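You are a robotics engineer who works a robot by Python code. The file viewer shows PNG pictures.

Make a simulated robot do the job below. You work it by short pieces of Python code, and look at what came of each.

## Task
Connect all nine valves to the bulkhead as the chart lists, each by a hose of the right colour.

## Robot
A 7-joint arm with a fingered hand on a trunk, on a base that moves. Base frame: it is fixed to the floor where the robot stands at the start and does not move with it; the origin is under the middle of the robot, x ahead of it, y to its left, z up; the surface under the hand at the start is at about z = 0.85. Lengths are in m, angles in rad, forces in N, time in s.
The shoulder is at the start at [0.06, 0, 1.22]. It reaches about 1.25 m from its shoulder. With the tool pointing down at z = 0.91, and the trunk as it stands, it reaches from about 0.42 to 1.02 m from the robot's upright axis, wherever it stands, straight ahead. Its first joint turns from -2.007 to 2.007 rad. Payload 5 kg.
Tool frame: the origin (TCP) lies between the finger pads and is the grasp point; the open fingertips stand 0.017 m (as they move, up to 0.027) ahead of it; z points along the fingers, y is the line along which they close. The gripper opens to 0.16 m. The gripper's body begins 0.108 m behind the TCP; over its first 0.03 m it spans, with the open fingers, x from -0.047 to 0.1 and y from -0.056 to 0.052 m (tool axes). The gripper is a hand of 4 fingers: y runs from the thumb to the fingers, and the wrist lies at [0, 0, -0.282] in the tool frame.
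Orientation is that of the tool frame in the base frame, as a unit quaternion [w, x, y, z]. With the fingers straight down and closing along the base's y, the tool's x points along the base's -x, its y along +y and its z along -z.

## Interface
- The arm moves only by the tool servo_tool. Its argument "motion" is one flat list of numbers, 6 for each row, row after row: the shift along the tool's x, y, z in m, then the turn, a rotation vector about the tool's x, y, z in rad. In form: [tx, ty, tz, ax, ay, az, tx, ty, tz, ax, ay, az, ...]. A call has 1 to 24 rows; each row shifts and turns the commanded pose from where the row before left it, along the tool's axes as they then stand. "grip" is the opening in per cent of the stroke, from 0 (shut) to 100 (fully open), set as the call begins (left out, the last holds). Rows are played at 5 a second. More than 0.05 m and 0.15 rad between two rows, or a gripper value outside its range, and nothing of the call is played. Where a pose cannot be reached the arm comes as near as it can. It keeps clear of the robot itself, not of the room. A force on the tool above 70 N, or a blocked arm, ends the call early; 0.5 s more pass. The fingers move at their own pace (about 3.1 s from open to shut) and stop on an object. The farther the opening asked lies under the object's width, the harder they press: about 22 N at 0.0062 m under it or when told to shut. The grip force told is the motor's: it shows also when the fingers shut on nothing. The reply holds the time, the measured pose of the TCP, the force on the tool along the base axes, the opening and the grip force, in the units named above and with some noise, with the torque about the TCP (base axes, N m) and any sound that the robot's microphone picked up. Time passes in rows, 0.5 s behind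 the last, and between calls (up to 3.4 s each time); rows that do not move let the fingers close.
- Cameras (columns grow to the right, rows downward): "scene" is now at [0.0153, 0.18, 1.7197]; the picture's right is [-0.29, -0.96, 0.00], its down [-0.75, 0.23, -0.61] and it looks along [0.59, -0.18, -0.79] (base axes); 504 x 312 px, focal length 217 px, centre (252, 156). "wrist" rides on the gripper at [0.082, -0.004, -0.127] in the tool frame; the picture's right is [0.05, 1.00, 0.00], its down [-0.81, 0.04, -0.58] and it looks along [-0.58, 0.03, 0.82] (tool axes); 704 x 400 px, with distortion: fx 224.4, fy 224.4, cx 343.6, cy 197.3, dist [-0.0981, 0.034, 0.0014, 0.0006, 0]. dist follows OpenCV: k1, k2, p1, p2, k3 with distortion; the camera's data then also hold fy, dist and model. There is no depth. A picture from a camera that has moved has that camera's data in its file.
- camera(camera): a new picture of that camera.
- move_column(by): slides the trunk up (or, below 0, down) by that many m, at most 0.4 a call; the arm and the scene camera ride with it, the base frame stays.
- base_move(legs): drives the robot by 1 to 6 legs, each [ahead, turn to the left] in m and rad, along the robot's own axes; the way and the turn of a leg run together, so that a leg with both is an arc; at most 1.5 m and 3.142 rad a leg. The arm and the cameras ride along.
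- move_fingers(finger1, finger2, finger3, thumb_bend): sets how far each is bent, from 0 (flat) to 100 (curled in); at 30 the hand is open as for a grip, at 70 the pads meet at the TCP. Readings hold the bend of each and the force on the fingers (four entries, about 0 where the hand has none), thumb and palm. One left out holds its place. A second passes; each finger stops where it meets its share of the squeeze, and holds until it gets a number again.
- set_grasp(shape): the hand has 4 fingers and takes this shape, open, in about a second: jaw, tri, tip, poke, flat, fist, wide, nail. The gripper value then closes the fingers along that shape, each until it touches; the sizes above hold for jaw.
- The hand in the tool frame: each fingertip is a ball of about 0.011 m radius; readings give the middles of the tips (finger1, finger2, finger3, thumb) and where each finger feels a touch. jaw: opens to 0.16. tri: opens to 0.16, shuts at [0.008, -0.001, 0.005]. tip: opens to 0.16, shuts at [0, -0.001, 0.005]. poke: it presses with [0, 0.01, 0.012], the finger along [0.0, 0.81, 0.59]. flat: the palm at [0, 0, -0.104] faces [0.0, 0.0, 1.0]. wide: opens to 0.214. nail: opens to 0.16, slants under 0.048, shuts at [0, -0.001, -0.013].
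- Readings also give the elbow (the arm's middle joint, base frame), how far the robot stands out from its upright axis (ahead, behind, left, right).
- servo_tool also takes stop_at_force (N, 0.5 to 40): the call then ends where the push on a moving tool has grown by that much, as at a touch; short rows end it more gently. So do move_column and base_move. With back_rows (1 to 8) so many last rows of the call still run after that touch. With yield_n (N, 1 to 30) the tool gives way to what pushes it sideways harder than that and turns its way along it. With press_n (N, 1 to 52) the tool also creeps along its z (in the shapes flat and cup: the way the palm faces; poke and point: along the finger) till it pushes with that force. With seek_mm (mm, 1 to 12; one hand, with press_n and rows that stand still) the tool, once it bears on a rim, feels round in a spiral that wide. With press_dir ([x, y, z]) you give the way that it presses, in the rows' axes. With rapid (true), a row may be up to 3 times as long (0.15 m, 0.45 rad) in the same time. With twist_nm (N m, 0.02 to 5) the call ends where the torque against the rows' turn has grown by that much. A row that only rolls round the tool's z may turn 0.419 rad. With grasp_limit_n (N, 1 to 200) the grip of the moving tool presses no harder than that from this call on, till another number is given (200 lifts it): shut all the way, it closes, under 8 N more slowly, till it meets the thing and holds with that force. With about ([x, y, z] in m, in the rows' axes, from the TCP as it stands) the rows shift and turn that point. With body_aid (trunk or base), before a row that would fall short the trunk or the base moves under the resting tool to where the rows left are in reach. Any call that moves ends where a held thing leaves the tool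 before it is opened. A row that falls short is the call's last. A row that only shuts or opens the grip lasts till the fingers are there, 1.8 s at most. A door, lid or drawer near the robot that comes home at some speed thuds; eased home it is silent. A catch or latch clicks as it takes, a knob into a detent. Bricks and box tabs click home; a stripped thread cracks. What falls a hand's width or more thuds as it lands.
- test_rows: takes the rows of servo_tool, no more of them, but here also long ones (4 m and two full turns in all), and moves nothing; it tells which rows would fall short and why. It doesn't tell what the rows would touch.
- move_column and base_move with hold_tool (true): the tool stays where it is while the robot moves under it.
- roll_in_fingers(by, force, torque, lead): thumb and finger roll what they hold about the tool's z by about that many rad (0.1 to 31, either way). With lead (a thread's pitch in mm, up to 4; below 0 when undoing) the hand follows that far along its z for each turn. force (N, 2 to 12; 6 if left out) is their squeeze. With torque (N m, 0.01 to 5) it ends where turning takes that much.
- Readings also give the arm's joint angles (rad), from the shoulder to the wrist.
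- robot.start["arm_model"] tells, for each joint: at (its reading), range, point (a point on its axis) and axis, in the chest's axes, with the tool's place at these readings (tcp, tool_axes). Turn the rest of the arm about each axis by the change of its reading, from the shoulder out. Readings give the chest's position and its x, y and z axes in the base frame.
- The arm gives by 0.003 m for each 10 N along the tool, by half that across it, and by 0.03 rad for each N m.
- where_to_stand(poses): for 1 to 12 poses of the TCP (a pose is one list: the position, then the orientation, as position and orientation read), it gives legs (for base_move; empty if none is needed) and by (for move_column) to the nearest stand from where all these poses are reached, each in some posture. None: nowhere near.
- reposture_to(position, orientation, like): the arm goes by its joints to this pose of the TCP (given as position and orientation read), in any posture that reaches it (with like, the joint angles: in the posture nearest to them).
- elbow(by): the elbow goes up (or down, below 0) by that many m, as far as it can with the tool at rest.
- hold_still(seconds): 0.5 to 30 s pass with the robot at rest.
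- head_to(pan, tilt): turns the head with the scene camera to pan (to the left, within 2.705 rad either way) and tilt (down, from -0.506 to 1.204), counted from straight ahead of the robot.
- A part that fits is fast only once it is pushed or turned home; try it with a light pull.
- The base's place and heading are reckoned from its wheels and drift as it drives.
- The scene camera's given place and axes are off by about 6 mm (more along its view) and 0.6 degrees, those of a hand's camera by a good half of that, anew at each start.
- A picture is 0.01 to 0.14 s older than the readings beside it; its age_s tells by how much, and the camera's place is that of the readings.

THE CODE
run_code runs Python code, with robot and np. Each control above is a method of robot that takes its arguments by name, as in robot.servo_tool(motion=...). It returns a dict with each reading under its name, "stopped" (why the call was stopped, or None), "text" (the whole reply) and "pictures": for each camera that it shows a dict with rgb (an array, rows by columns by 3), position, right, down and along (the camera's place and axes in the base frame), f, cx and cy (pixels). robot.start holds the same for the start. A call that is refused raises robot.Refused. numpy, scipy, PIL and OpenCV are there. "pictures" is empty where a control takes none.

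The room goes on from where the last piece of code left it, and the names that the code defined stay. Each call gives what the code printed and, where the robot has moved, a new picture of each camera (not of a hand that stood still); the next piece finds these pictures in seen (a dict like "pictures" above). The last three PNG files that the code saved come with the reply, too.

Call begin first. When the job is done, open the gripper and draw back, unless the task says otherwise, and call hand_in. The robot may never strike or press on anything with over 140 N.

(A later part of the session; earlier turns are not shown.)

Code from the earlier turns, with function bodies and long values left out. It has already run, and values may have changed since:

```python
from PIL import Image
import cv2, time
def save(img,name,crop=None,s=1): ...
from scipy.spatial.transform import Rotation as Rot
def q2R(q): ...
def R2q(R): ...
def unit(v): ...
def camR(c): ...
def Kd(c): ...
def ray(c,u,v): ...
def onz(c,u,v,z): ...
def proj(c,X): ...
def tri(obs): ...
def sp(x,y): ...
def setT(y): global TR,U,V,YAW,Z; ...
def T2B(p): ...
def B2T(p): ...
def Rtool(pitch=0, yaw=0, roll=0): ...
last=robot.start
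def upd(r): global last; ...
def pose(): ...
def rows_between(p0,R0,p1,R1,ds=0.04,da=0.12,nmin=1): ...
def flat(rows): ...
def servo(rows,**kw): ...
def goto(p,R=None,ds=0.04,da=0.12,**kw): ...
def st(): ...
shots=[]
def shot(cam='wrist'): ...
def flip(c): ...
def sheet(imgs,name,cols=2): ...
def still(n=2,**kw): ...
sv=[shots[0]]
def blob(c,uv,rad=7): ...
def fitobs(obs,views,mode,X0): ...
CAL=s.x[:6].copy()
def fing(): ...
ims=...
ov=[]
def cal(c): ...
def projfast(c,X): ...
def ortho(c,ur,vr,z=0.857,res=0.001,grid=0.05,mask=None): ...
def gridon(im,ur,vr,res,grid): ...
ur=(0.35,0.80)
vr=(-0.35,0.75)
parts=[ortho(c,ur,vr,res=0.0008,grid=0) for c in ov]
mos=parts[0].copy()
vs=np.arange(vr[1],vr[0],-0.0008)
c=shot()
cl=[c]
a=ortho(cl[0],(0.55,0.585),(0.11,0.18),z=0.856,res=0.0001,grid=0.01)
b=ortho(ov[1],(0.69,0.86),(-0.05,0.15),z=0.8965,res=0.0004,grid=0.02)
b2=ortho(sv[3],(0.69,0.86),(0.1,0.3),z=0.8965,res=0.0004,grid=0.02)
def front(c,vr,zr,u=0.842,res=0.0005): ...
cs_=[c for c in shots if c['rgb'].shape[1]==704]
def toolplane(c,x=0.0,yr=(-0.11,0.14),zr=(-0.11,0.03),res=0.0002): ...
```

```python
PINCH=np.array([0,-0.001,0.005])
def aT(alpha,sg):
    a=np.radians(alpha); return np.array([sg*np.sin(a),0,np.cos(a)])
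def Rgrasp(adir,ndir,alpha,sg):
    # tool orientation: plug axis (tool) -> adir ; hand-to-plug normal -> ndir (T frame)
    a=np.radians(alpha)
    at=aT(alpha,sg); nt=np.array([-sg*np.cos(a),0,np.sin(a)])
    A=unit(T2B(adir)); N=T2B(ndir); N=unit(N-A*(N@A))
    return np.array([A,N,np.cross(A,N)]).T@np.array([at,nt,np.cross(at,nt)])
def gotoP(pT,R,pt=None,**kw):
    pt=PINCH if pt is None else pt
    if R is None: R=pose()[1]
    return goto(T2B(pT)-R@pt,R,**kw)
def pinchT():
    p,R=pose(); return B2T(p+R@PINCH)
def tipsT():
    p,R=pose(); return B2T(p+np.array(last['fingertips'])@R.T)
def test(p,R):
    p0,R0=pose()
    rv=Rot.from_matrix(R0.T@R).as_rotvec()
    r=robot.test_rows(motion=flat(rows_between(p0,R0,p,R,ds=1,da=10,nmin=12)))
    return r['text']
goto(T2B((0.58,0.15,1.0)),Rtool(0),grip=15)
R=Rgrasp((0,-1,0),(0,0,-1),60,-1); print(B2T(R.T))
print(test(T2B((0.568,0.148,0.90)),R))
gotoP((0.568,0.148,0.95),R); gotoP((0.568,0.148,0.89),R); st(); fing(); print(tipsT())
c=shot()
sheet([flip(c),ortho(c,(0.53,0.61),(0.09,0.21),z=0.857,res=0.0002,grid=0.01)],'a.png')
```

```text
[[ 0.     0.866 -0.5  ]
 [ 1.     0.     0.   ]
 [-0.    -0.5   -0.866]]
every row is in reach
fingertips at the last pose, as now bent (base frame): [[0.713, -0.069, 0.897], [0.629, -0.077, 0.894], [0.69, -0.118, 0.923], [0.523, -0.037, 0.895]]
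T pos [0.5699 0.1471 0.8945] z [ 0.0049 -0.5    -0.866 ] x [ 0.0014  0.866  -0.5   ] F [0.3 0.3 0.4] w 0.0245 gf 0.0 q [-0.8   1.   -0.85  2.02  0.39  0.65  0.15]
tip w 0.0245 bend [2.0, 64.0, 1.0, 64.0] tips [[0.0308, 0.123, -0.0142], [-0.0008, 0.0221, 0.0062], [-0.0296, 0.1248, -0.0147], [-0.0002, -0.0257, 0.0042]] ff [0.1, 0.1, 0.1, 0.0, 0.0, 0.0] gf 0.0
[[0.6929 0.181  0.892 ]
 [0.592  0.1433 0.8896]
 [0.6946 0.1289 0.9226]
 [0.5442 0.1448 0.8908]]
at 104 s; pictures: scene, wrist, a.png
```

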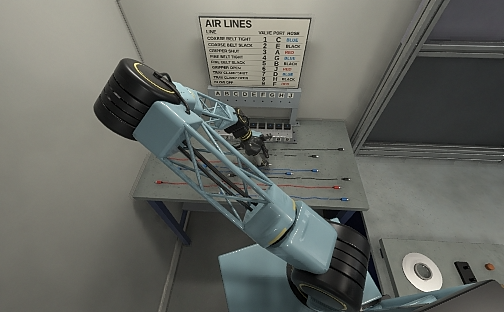

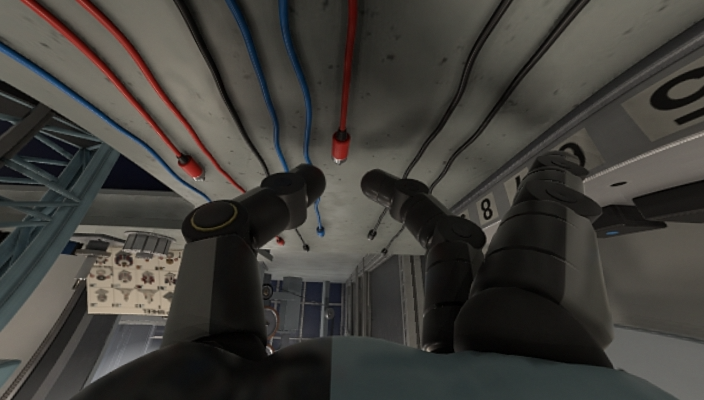

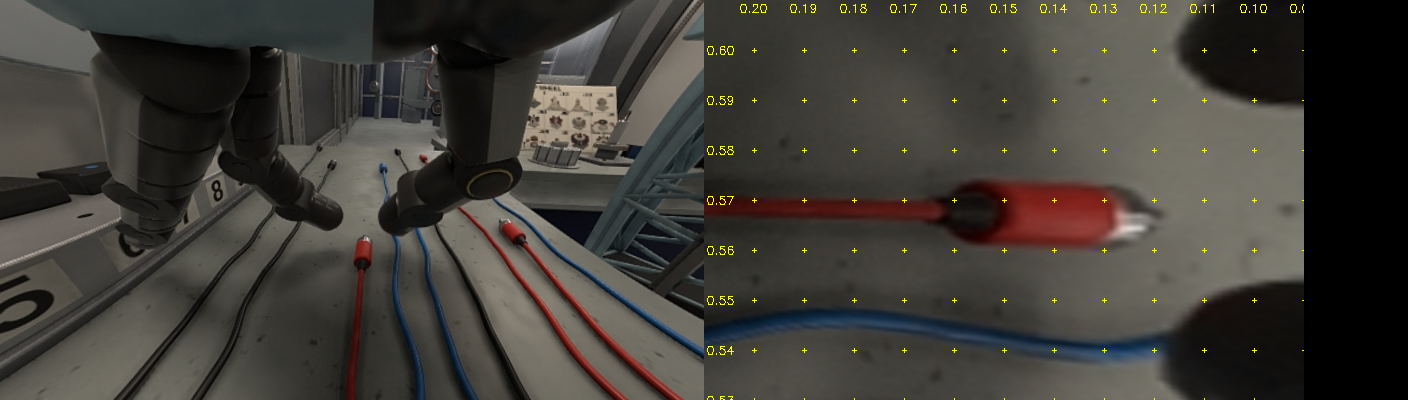

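```python
def moveT(d,n=None,step=0.005,extra=0,**kw):
    p,R=pose(); d=T2B(d)
    n=n or int(max(1,np.ceil(np.linalg.norm(d)/step)))
    rows=[list(R.T@d/n)+[0,0,0]]*n+[[0]*6]*extra
    return servo(rows,**kw)
gotoP((0.568,0.148,0.872),R,grip=13); st(); print(tipsT())
r=moveT((0,0,-0.016),step=0.002,stop_at_force=3); st(); fing(); print(tipsT()); print(r['text'])
c=shot(); save(flip(c),'a.png',(250,130,480,300),5)
```

```text
T pos [0.5677 0.152  0.8752] z [-0.004  -0.503  -0.8643] x [-0.0021  0.8643 -0.5029] F [-0.7  0.6  0.2] w 0.0204 gf 0.1 q [-0.78  1.03 -0.83  2.01  0.4   0.64  0.16]
[[0.689  0.1835 0.8697]
 [0.5848 0.149  0.8707]
 [0.6874 0.1318 0.8981]
 [0.5459 0.151  0.8725]]
STOPPED: stopped in row 4: the force on the tool changed by as much as was asked; the commanded pose now lies on the row's line, as far along as the tool got
T pos [0.5682 0.1537 0.8705] z [-0.004  -0.5004 -0.8658] x [-0.0039  0.8658 -0.5004] F [ 0.4 -0.1  2.2] w 0.019 gf 0.1 q [-0.78  1.03 -0.82  2.    0.4   0.64  0.16]
tip w 0.019 bend [3.0, 65.0, 1.0, 65.0] tips [[0.0298, 0.1229, -0.0116], [-0.0007, 0.0201, 0.0073], [-0.0302, 0.1253, -0.0163], [0.0, -0.0236, 0.0038]] ff [0.1, 0.1, 0.0, 0.1, 0.0, 0.0] gf 0.1
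[[0.691  0.1854 0.865 ]
 [0.5883 0.1494 0.8644]
 [0.6937 0.1359 0.899 ]
 [0.5446 0.1517 0.8673]]
t: 105.8
position: [0.5862, -0.0531, 0.8705]
orientation: [0.146, 0.792, 0.553, -0.214]
ft_force: [0.3, -0.2, 2.2]
moment: [-0.01, 0.07, 0.0]
gripper_width: 0.019
grasp_force: 0.1
shape: tip
bend: [3.0, 65.0, 1.0, 65.0]
finger forces: [0.1, 0.1, 0.0, 0.1, 0.0, 0.0]
fingertips: [[0.0298, 0.1229, -0.0116], [-0.0007, 0.0201, 0.0073], [-0.0302, 0.1253, -0.0163], [0.0, -0.0236, 0.0038]]
joint angles: [-0.782, 1.035, -0.82, 2.002, 0.405, 0.639, 0.157]
elbow: [0.3987, 0.2911, 1.4487]
joints allow a turn about the tool's z of: [3.491, -4.363]
trunk travel left (down, up): [-0.575, 0.415]
robot x, y, heading: [0.0007, 0.0002, -0.0]
stands out: [0.729, 0.31, 0.385, 0.35]
chest position: [-0.0005, 0.001, 1.2211]
chest axes: [[1.0, 0.0, -0.0001], [0.0, 1.0, -0.0002], [0.0001, 0.0002, 1.0]]
head pan, tilt: [-0.298, 0.909]
stopped in row 4: the force on the tool changed by as much as was asked; the commanded pose now lies on the row's line, as far along as the tool got
at 106 s; pictures: scene, wrist, a.png
```

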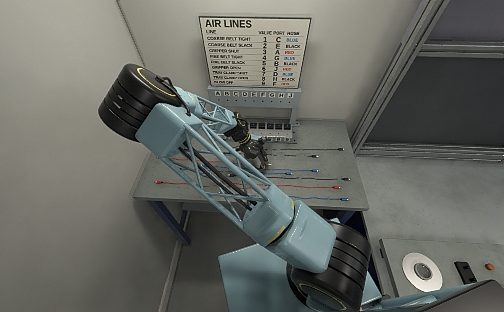

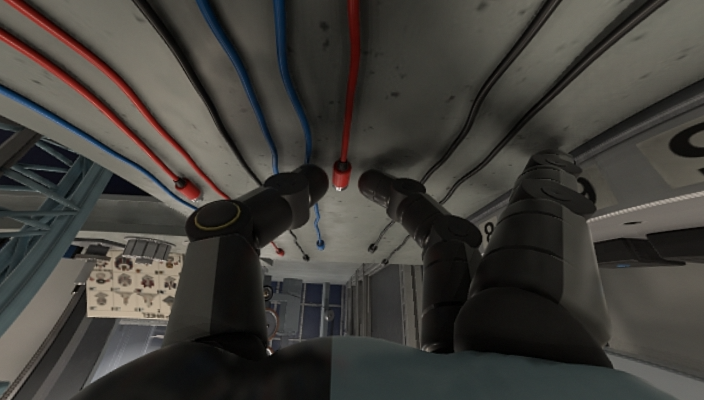

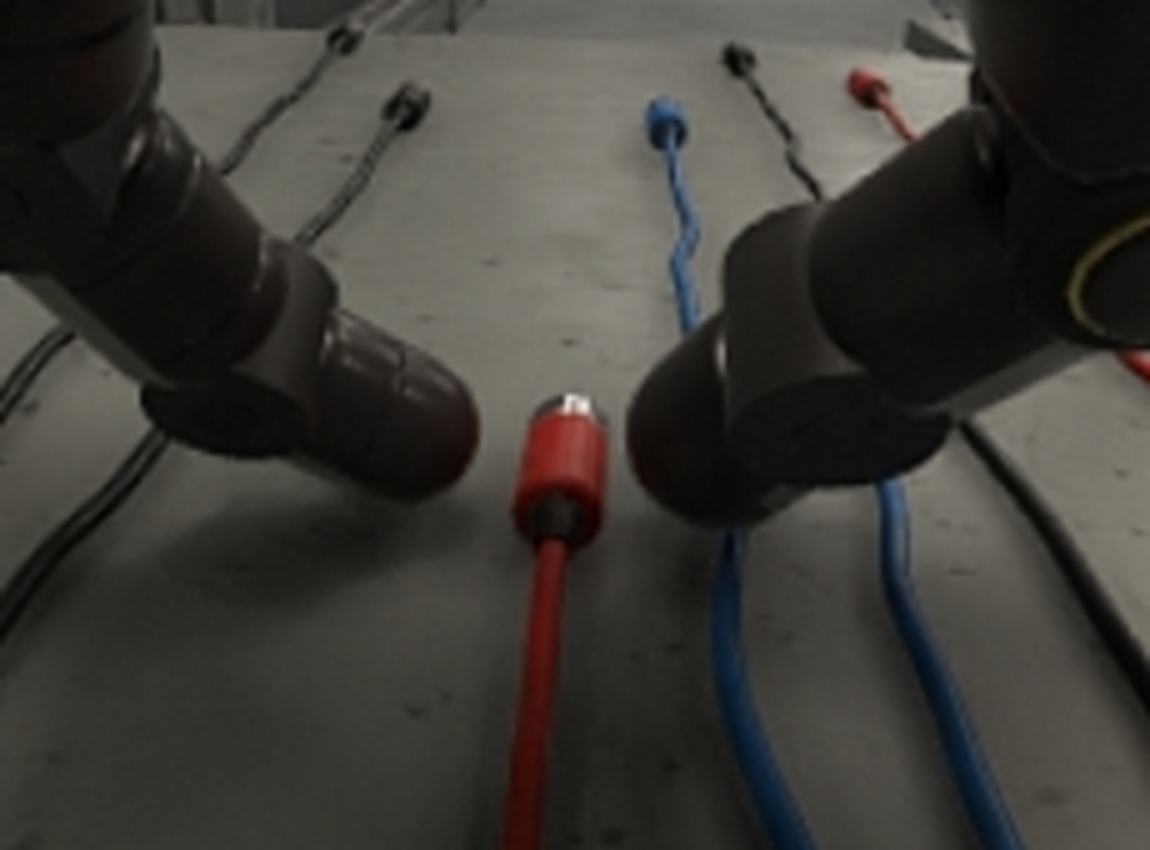

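```python
moveT((0.003,-0.002,0.003),n=2,extra=3,grip=9); st(); fing(); print(tipsT())
r=moveT((0,0,-0.012),step=0.001,stop_at_force=4); st(); fing(); print(tipsT())
c=shot(); save(flip(c),'a.png',(250,130,480,300),5)
```

```text
T pos [0.5707 0.1518 0.8737] z [-0.004  -0.5004 -0.8658] x [-0.0039  0.8658 -0.5004] F [ 0.8  0.3 -0.2] w 0.0146 gf 0.0 q [-0.78  1.03 -0.82  2.    0.4   0.64  0.16]
tip w 0.0146 bend [2.0, 66.0, 2.0, 66.0] tips [[0.0295, 0.1244, -0.0152], [-0.0001, 0.0188, 0.0063], [-0.0305, 0.1239, -0.0127], [0.0002, -0.0201, 0.0042]] ff [0.0, 0.0, 0.0, 0.0, 0.1, 0.0] gf 0.0
[[0.695  0.1851 0.8714]
 [0.5895 0.1486 0.8682]
 [0.6947 0.1319 0.8993]
 [0.5506 0.1499 0.8701]]
STOPPED: stopped in row 6: the force on the tool changed by as much as was asked; the commanded pose now lies on the row's line, as far along as the tool got
T pos [0.572  0.1515 0.8694] z [-0.0056 -0.4994 -0.8663] x [-0.0043  0.8664 -0.4994] F [ 1.1 -0.6  1.3] w 0.0139 gf 0.1 q [-0.77  1.04 -0.82  2.    0.4   0.64  0.16]
tip w 0.0139 bend [2.0, 66.0, 2.0, 67.0] tips [[0.0295, 0.1244, -0.0152], [-0.0001, 0.0188, 0.0063], [-0.0305, 0.1239, -0.0127], [0.0002, -0.0201, 0.0042]] ff [0.1, 0.0, 0.1, 0.0, 1.6, 0.1] gf 0.1
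[[0.6963 0.1847 0.867 ]
 [0.5908 0.1482 0.8639]
 [0.6961 0.1315 0.8948]
 [0.5519 0.1495 0.8658]]
at 109 s; pictures: scene, wrist, a.png
```

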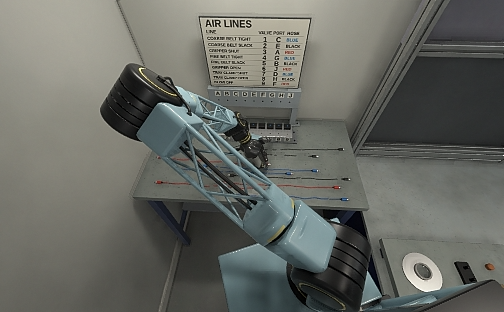

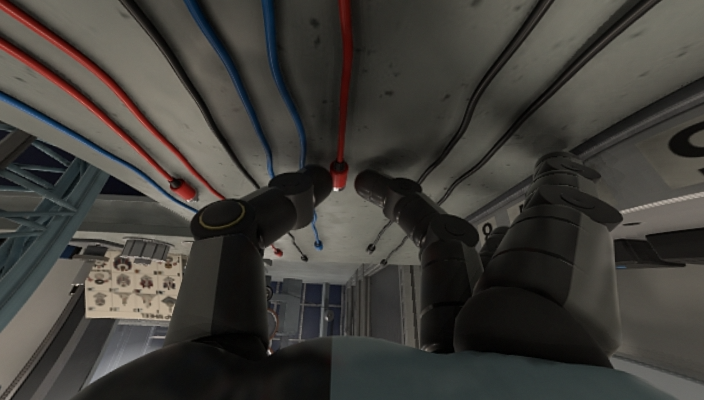

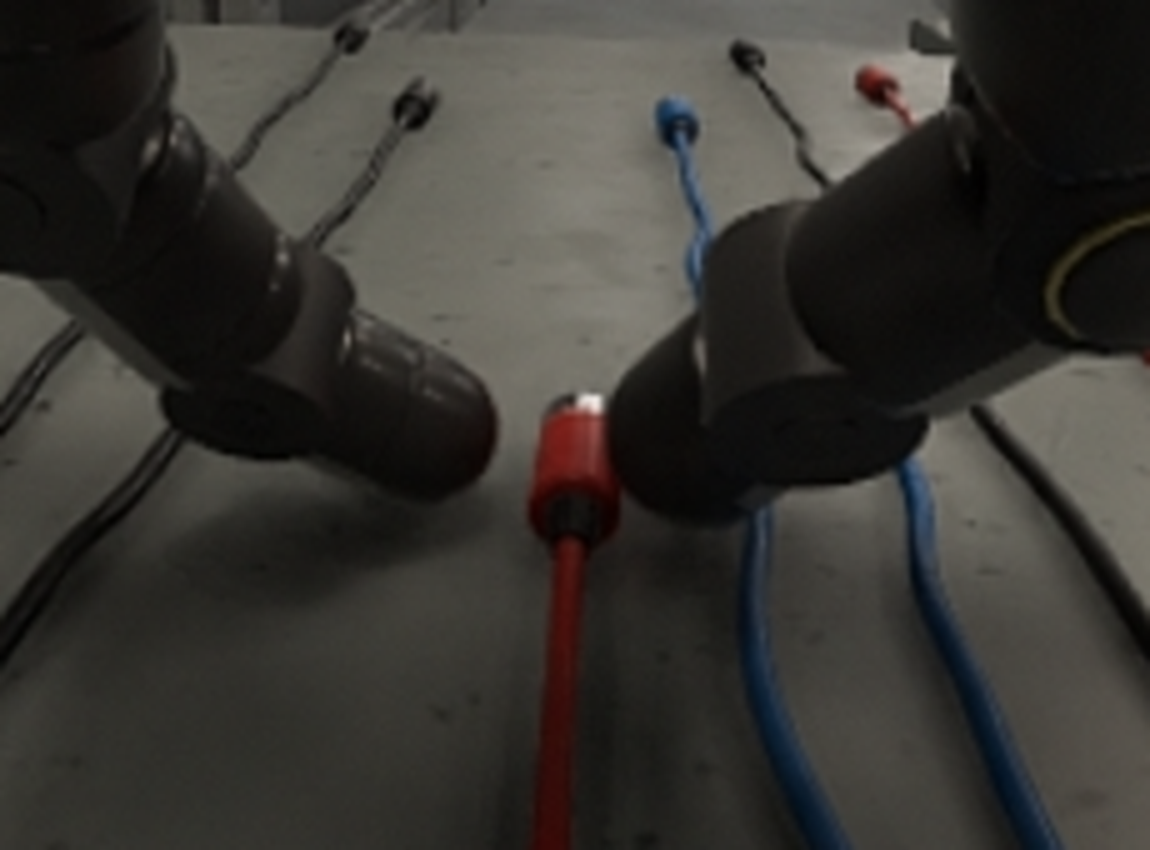

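```python
moveT((0.0035,-0.001,0.001),n=2,extra=3,grip=11.5); st(); fing(); print(tipsT())
r=moveT((0,0,-0.008),step=0.0007,stop_at_force=5); st(); fing(); print(tipsT()); print(r['text'])
c=shot(); save(flip(c),'a.png',(250,130,480,300),5)
```

```text
T pos [0.5759 0.151  0.8714] z [-0.0024 -0.5013 -0.8653] x [-0.0034  0.8653 -0.5013] F [-0.7 -0.2  0.1] w 0.0184 gf 0.1 q [-0.77  1.04 -0.82  1.99  0.4   0.64  0.16]
tip w 0.0184 bend [2.0, 65.0, 2.0, 65.0] tips [[0.0295, 0.1244, -0.0152], [0.0001, 0.02, 0.0063], [-0.0305, 0.1239, -0.0127], [-0.0001, -0.0223, 0.0038]] ff [0.0, 0.0, 0.0, 0.1, 0.0, 0.0] gf 0.1
[[0.7002 0.1844 0.8693]
 [0.5959 0.148  0.8658]
 [0.6999 0.1312 0.8972]
 [0.5536 0.149  0.8682]]
STOPPED: stopped in row 6: the force on the tool changed by as much as was asked; the commanded pose now lies on the row's line, as far along as the tool got
T pos [0.5757 0.1511 0.8699] z [-0.0056 -0.502  -0.8649] x [-0.0026  0.8649 -0.502 ] F [0.3 0.1 0.9] w 0.0178 gf 0.0 q [-0.77  1.04 -0.82  1.99  0.4   0.64  0.16]
tip w 0.0178 bend [2.0, 65.0, 2.0, 65.0] tips [[0.0295, 0.1244, -0.0152], [0.0001, 0.02, 0.0063], [-0.0305, 0.1239, -0.0127], [-0.0001, -0.0223, 0.0038]] ff [0.0, 0.0, 0.0, 0.0, 0.8, 0.0] gf 0.0
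[[0.7001 0.1842 0.8675]
 [0.5957 0.1481 0.8643]
 [0.6998 0.1311 0.8954]
 [0.5534 0.1492 0.8668]]
t: 111.7
position: [0.5924, -0.0581, 0.8699]
orientation: [0.146, 0.792, 0.552, -0.215]
ft_force: [0.3, 0.0, 0.9]
moment: [0.05, 0.04, -0.02]
gripper_width: 0.0178
grasp_force: 0.0
shape: tip
bend: [2.0, 65.0, 2.0, 65.0]
finger forces: [0.0, 0.0, 0.0, 0.0, 0.8, 0.0]
fingertips: [[0.0295, 0.1244, -0.0152], [0.0001, 0.02, 0.0063], [-0.0305, 0.1239, -0.0127], [-0.0001, -0.0223, 0.0038]]
touch: [-, -, -, [0.0074, -0.0233, 0.0178]]
joint angles: [-0.768, 1.04, -0.819, 1.99, 0.4, 0.641, 0.155]
elbow: [0.4035, 0.286, 1.4494]
joints allow a turn about the tool's z of: [3.491, -4.363]
trunk travel left (down, up): [-0.575, 0.415]
robot x, y, heading: [0.0007, 0.0002, -0.0]
stands out: [0.737, 0.31, 0.381, 0.35]
chest position: [-0.0005, 0.0009, 1.2211]
chest axes: [[1.0, 0.0, -0.0001], [0.0, 1.0, -0.0002], [0.0001, 0.0002, 1.0]]
head pan, tilt: [-0.298, 0.909]
stopped in row 6: the force on the tool changed by as much as was asked; the commanded pose now lies on the row's line, as far along as the tool got
at 112 s; pictures: scene, wrist, a.png
```

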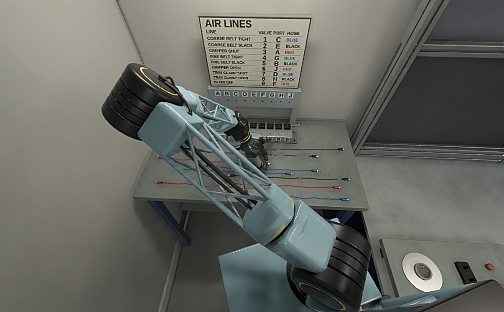

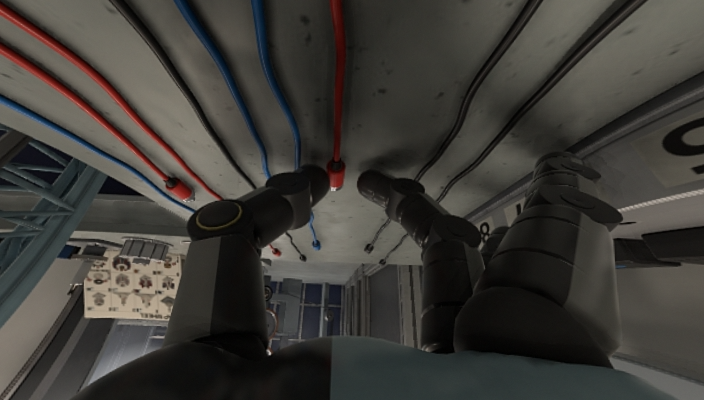

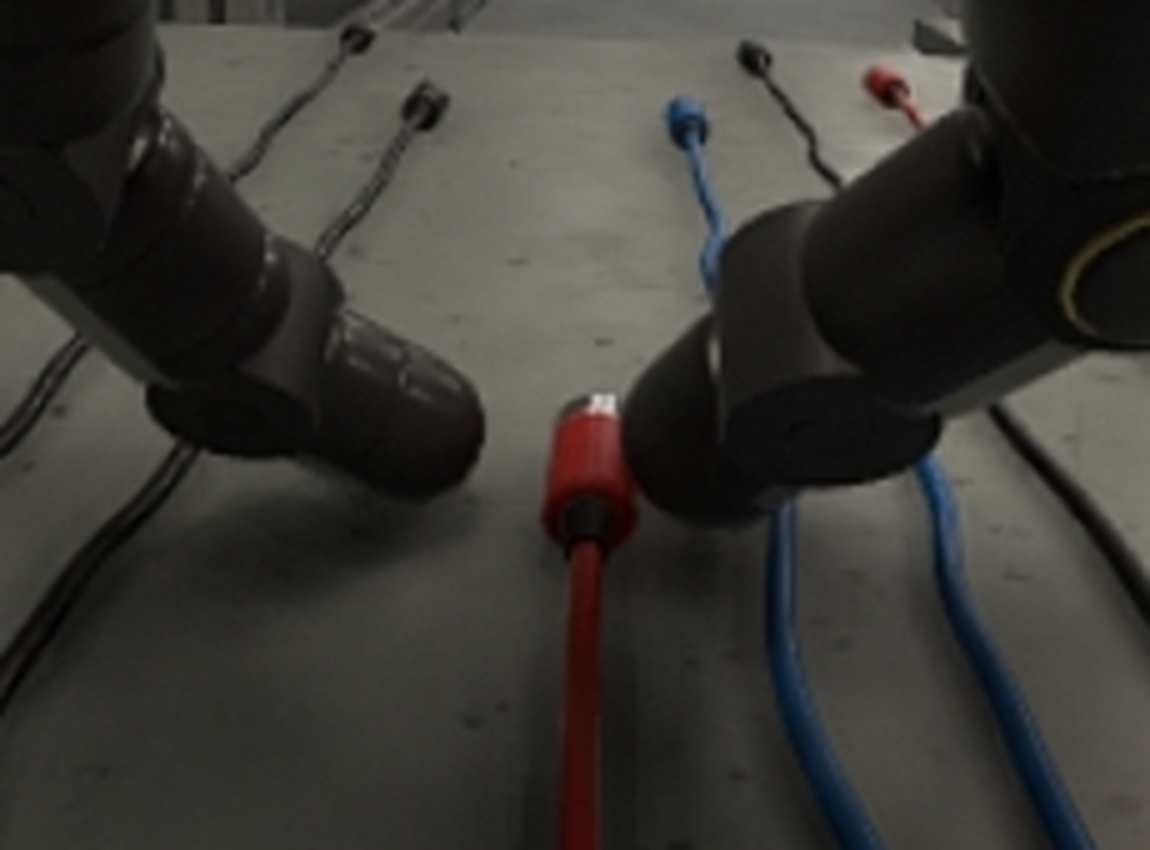

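```python
def touch():
    for l in last['text'].split('\n'):
        if l.startswith('touch') or 'sound' in l or 'click' in l or 'heard' in l: print('   ',l)
moveT((-0.003,0,0.0),n=2); 
r=still(8,grip=0,grasp_limit_n=8); st(); fing(); touch(); print(tipsT())
c=shot(); a=cv2.resize(flip(c)[150:290,290:440],None,fx=4.5,fy=4.5,interpolation=cv2.INTER_CUBIC)
r=moveT((0,0,0.02),step=0.004,extra=2); st(); fing(); touch()
c=shot(); b=cv2.resize(flip(c)[150:290,290:440],None,fx=4.5,fy=4.5,interpolation=cv2.INTER_CUBIC)
sheet([a,b],'a.png')
```

```text
T pos [0.5718 0.1511 0.8706] z [ 0.0013 -0.4995 -0.8663] x [-0.0024  0.8663 -0.4995] F [ 0.5 -0.5  3.4] w 0.0018 gf 5.5 q [-0.78  1.03 -0.82  2.    0.4   0.63  0.16]
tip w 0.0018 bend [14.0, 71.0, 9.0, 69.0] tips [[0.0302, 0.11, -0.0038], [0.0003, 0.0082, 0.0053], [-0.0297, 0.1166, -0.0079], [0.0001, -0.0116, 0.0034]] ff [1.2, 2.9, 0.1, 0.1, 3.8, 0.0] gf 5.5
    touch: [[0.0348, 0.1098, 0.0036], [0.0018, 0.0025, 0.009], -, [0.003, -0.0047, 0.0081]]
[[0.6817 0.1794 0.8588]
 [0.58   0.1487 0.8659]
 [0.6885 0.1296 0.8923]
 [0.5602 0.1494 0.8676]]
STOPPED: stopped in row 5: the held thing left the tool; the commanded pose is now the measured one
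T pos [0.5721 0.1515 0.8803] z [-0.0024 -0.5013 -0.8653] x [-0.0034  0.8653 -0.5013] F [0.3 1.2 0.4] w 0.0008 gf 6.5 q [-0.78  1.02 -0.83  2.    0.39  0.64  0.16]
tip w 0.0008 bend [25.0, 72.0, 18.0, 70.0] tips [[0.0307, 0.0969, 0.0032], [-0.0007, 0.0069, 0.0048], [-0.0298, 0.1021, 0.0012], [0.0008, -0.0115, 0.0026]] ff [0.1, 0.0, 0.1, 0.0, 0.0, 0.0] gf 6.5
at 117 s; pictures: scene, wrist, a.png
```

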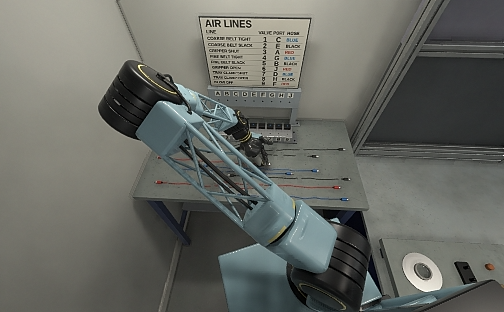

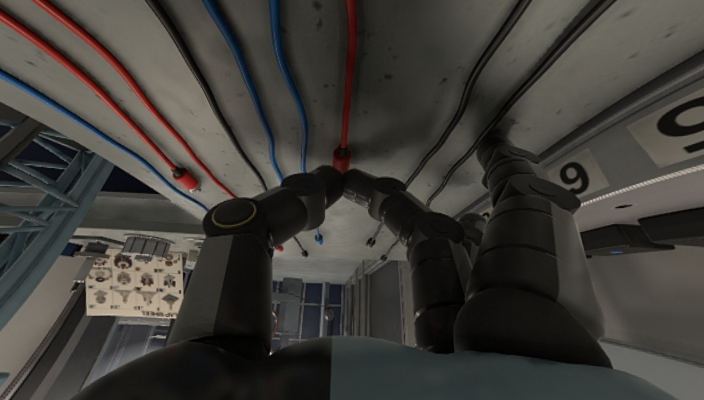

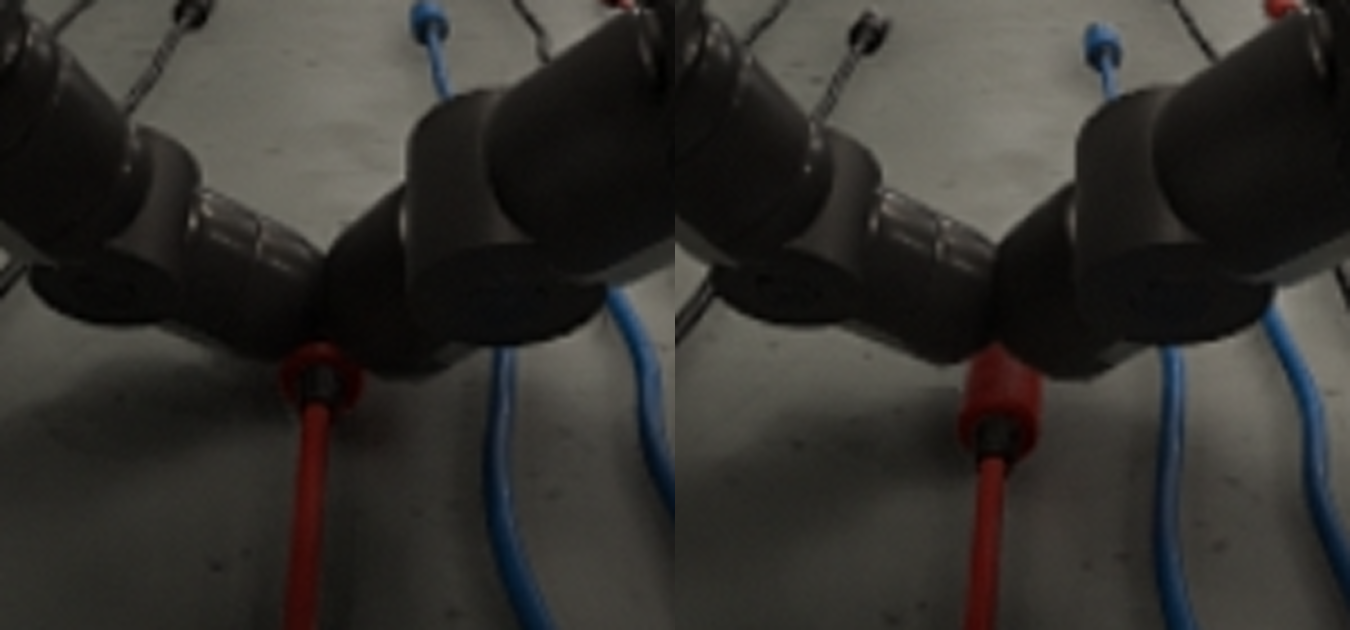

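```python
moveT((0,0,0.03),step=0.01)
R=Rgrasp((0,-1,0),(0,0,-1),90,-1)
PINCH=np.array([0,-0.001,-0.013])
gotoP((0.568,0.148,0.93),R)
upd(robot.set_grasp(shape='nail')); still(14,grip=14,grasp_limit_n=200); fing()
gotoP((0.568,0.148,0.885),R); st(); print(tipsT())
c=shot()
sheet([flip(c),ortho(c,(0.53,0.61),(0.09,0.21),z=0.8565,res=0.0002,grid=0.01)],'a.png')
Image.fromarray(toolplane(c)).save('b.png')
```

```text
nail w 0.0223 bend [2.0, 70.0, 2.0, 55.0] tips [[0.03, 0.1248, -0.0152], [-0.0003, 0.0221, -0.0123], [-0.0303, 0.1236, -0.0153], [-0.0004, -0.0245, -0.0142]] ff [0.0, 0.0, 0.1, 0.0, 0.0, 0.0] gf 0.1
T pos [0.5702 0.1479 0.8722] z [ 0.0061 -0.0018 -1.    ] x [-0.0063  1.     -0.0018] F [-1.1 -0.4 -0.2] w 0.0223 gf 0.1 q [-0.24  0.73 -0.42  2.15  0.76  0.4  -0.45]
[[0.6947 0.1787 0.8881]
 [0.5922 0.1478 0.8846]
 [0.6939 0.1184 0.8883]
 [0.5456 0.1474 0.8863]]
at 127 s; pictures: scene, wrist, a.png, b.png
```

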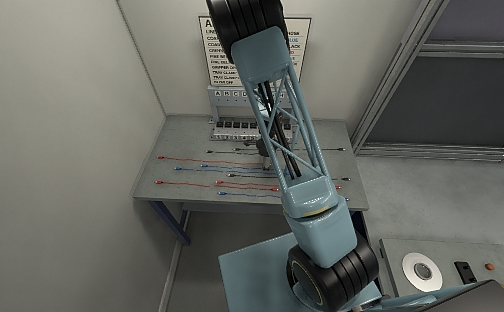

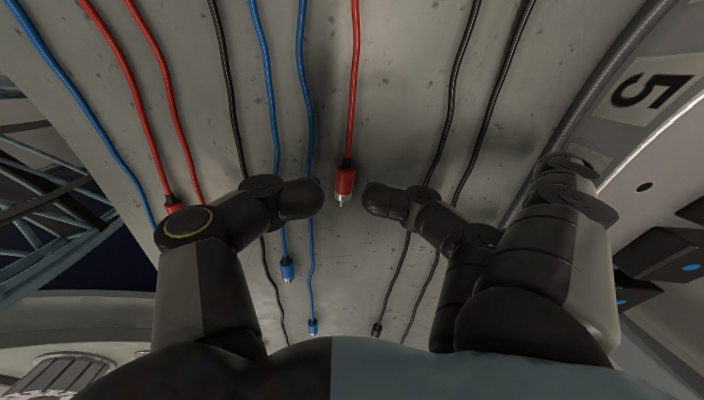

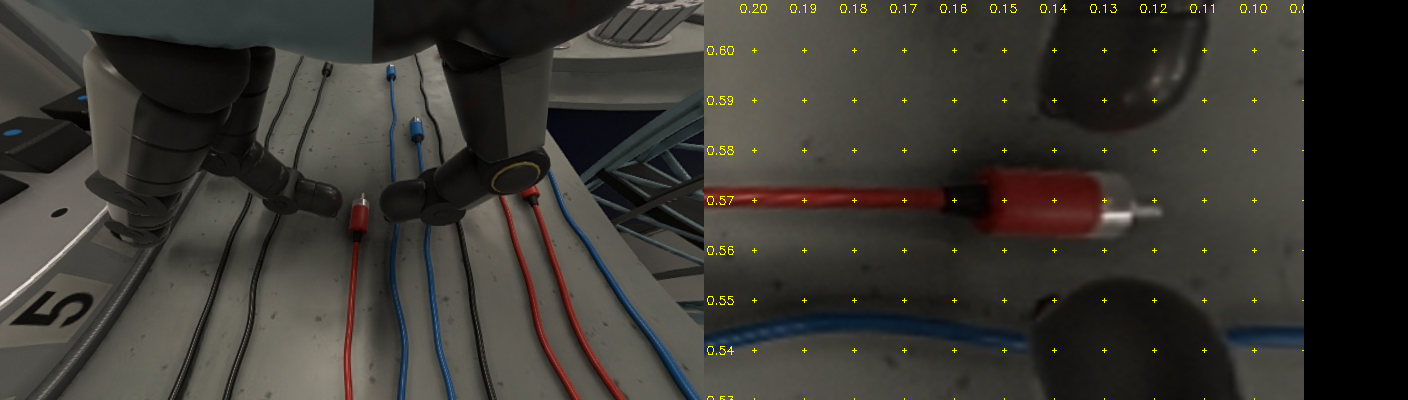

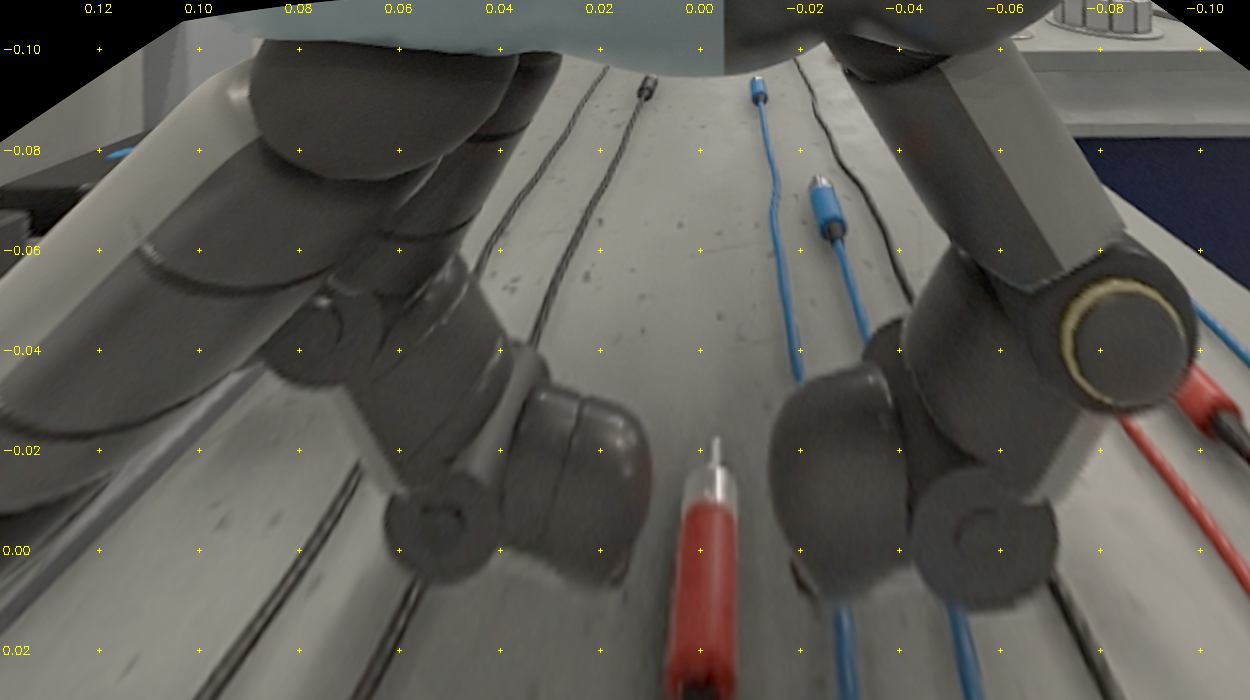

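```python
def zoom(c,box=(290,150,440,290),s=4.5,gam=0.75):
    im=cv2.resize(flip(c)[box[1]:box[3],box[0]:box[2]],None,fx=s,fy=s,interpolation=cv2.INTER_CUBIC)
    return np.clip(255*(im/255.)**gam,0,255).astype(np.uint8)
gotoP((0.571,0.148,0.868),R); st(); print(tipsT())
r=still(8,press_n=3); st(); fing(); touch(); print(tipsT())
a=zoom(shot())
r=still(8,grip=0,grasp_limit_n=5,press_n=3); st(); fing(); touch(); print(tipsT())
b=zoom(shot())
r=moveT((0,0,0.024),step=0.008,extra=2); st(); fing(); touch()
c=shot(); sheet([a,b,zoom(c)],'a.png')
```

```text
T pos [0.5701 0.1499 0.8553] z [-0.0044  0.0006 -1.    ] x [0.0026 1.     0.0006] F [ 0.6 -0.5  0.7] w 0.0223 gf 0.0 q [-0.22  0.77 -0.39  2.14  0.78  0.38 -0.45]
[[0.6951 0.1796 0.87  ]
 [0.5923 0.1496 0.8675]
 [0.6937 0.1193 0.87  ]
 [0.5457 0.1496 0.8696]]
T pos [0.5711 0.1477 0.8504] z [-0.0056 -0.001  -1.    ] x [ 0.0026  1.     -0.001 ] F [-0.   0.4  3.6] w 0.0223 gf 0.1 q [-0.22  0.77 -0.38  2.14  0.78  0.38 -0.46]
nail w 0.0223 bend [2.0, 70.0, 2.0, 55.0] tips [[0.03, 0.1248, -0.0152], [-0.0003, 0.0221, -0.0123], [-0.0303, 0.1236, -0.0153], [-0.0004, -0.0245, -0.0142]] ff [0.0, 0.0, 0.0, 0.0, 0.0, 0.0] gf 0.1
[[0.6961 0.1774 0.8649]
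 [0.5933 0.1474 0.8626]
 [0.6947 0.1171 0.865 ]
 [0.5467 0.1474 0.8647]]
T pos [0.5712 0.1485 0.8535] z [ 0.0188 -0.001  -0.9998] x [ 0.0053  1.     -0.0009] F [2.7 0.6 6.8] w 0.0036 gf 5.1 q [-0.21  0.76 -0.37  2.15  0.8   0.34 -0.47]
nail w 0.0036 bend [15.0, 74.0, 16.0, 59.0] tips [[0.03, 0.1094, -0.0028], [0.0003, 0.0114, -0.0115], [-0.0298, 0.1082, -0.0033], [-0.0004, -0.0178, -0.0141]] ff [3.4, 4.6, 3.3, 0.0, 4.8, 0.0] gf 5.1
    touch: [[0.0297, 0.1092, 0.0061], [-0.0004, 0.0028, -0.0063], [-0.0295, 0.1084, 0.0062], [0.0, -0.0081, -0.0057]]
[[0.6807 0.1779 0.8583]
 [0.5824 0.1487 0.8652]
 [0.6791 0.1181 0.8589]
 [0.5531 0.1482 0.8673]]
T pos [0.5703 0.1494 0.876 ] z [-0.0021  0.0039 -1.    ] x [0.0026 1.     0.0039] F [ 0.4 -0.2 -0.4] w 0.0036 gf 5.4 q [-0.24  0.73 -0.42  2.15  0.75  0.42 -0.43]
nail w 0.0036 bend [20.0, 74.0, 22.0, 59.0] tips [[0.0298, 0.1027, 0.0009], [0.0003, 0.0114, -0.0115], [-0.0296, 0.1, 0.0014], [-0.0004, -0.0178, -0.0141]] ff [0.0, 4.6, 0.1, 0.1, 4.9, 0.0] gf 5.4
    touch: [-, [-0.0006, 0.0032, -0.0059], -, [-0.0003, -0.0085, -0.0059]]
at 134 s; pictures: scene, wrist, a.png
```

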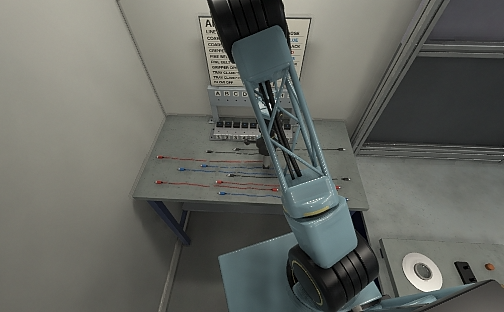

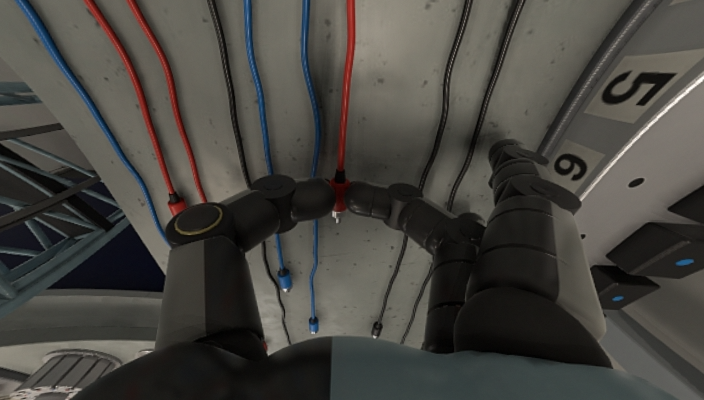

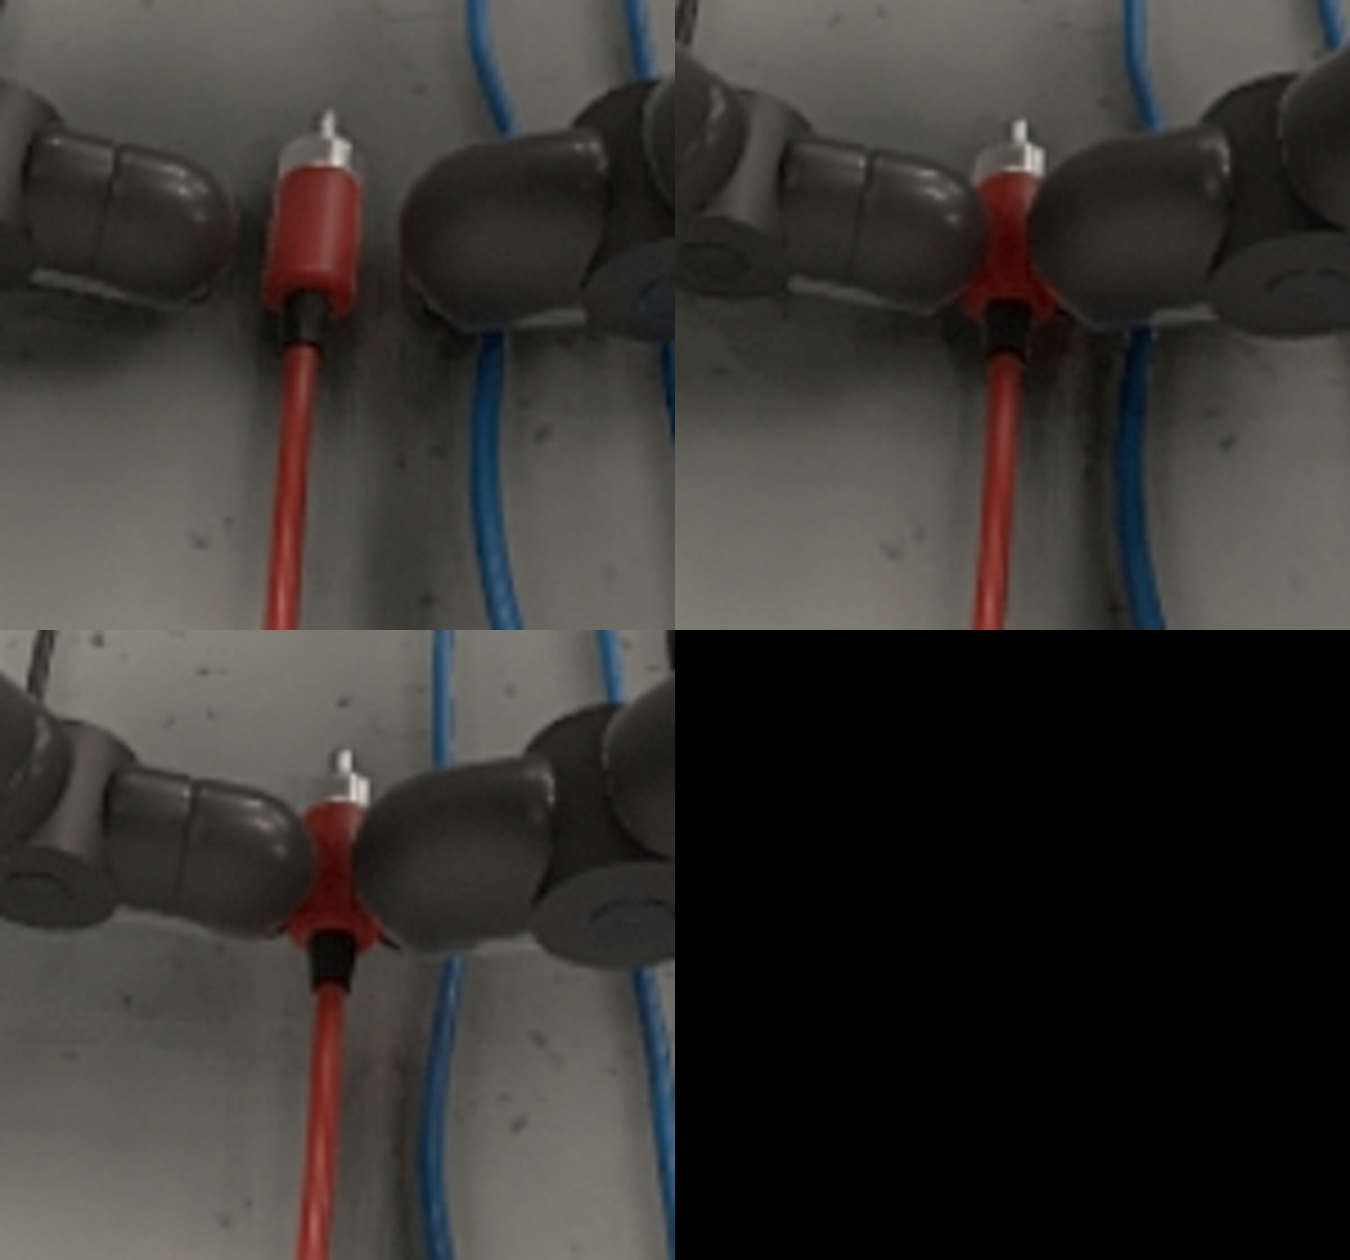

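```python
ims=[]
still(8); fing(); touch()
for f in [10,15,200]:
    still(5,grip=0,grasp_limit_n=f); fing(); touch(); ims.append(zoom(shot()))
for i in range(2):
    upd(robot.move_fingers(finger1=0,finger3=0)); fing(); touch()
ims.append(zoom(shot()))
sheet(ims,'a.png')
```

```text
nail w 0.0036 bend [20.0, 74.0, 22.0, 59.0] tips [[0.0298, 0.1027, 0.0009], [0.0003, 0.0114, -0.0115], [-0.0296, 0.1, 0.0014], [-0.0004, -0.0178, -0.0141]] ff [0.0, 4.7, 0.0, 0.1, 4.8, 0.0] gf 4.9
    touch: [-, [0.0, 0.0023, -0.0061], -, [-0.0007, -0.0088, -0.0055]]
nail w 0.0025 bend [27.0, 74.0, 27.0, 59.0] tips [[0.0302, 0.0952, 0.0041], [0.0003, 0.0114, -0.0115], [-0.0308, 0.0947, 0.0039], [-0.0004, -0.0178, -0.0141]] ff [0.0, 9.6, 0.0, 0.1, 9.7, 0.0] gf 10.1
    touch: [-, [-0.0002, 0.0024, -0.0037], -, [0.0001, -0.0077, -0.0058]]
nail w 0.0022 bend [27.0, 74.0, 26.0, 59.0] tips [[0.0297, 0.0961, 0.0048], [0.0003, 0.0114, -0.0115], [-0.0299, 0.0954, 0.0053], [-0.0004, -0.0178, -0.0141]] ff [0.0, 12.4, 0.0, 0.1, 12.7, 0.0] gf 14.9
    touch: [-, [0.0001, 0.0032, -0.004], -, [0.0001, -0.0082, -0.0048]]
nail w 0.0013 bend [27.0, 74.0, 26.0, 59.0] tips [[0.0297, 0.0961, 0.0048], [0.0002, 0.0101, -0.011], [-0.0299, 0.0954, 0.0053], [0.0006, -0.016, -0.0139]] ff [0.0, 18.5, 0.0, 0.1, 19.3, 0.0] gf 22.3
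    touch: [-, [0.0013, 0.003, -0.0028], -, [-0.0004, -0.0075, -0.0043]]
fingers w 0.128 bend [2.0, 74.0, 5.0, 59.0] tips [[0.0304, 0.1235, -0.0132], [0.0001, 0.0111, -0.0109], [-0.0303, 0.1211, -0.0122], [0.0001, -0.0166, -0.0131]] ff [0.1, 20.0, 0.0, 0.1, 20.6, 0.0] gf 20.3
    touch: [-, [0.0003, 0.0031, -0.003], -, [0.0, -0.0077, -0.0037]]
fingers w 0.1302 bend [0.0, 74.0, 2.0, 59.0] tips [[0.0296, 0.1256, -0.0155], [0.0001, 0.0111, -0.0109], [-0.03, 0.1253, -0.0151], [0.0001, -0.0166, -0.0131]] ff [0.1, 20.0, 0.0, 0.0, 20.7, 0.1] gf 20.5
    touch: [-, [0.0, 0.0029, -0.0028], -, [0.0, -0.0079, -0.0038]]
at 141 s; pictures: scene, wrist, a.png
```

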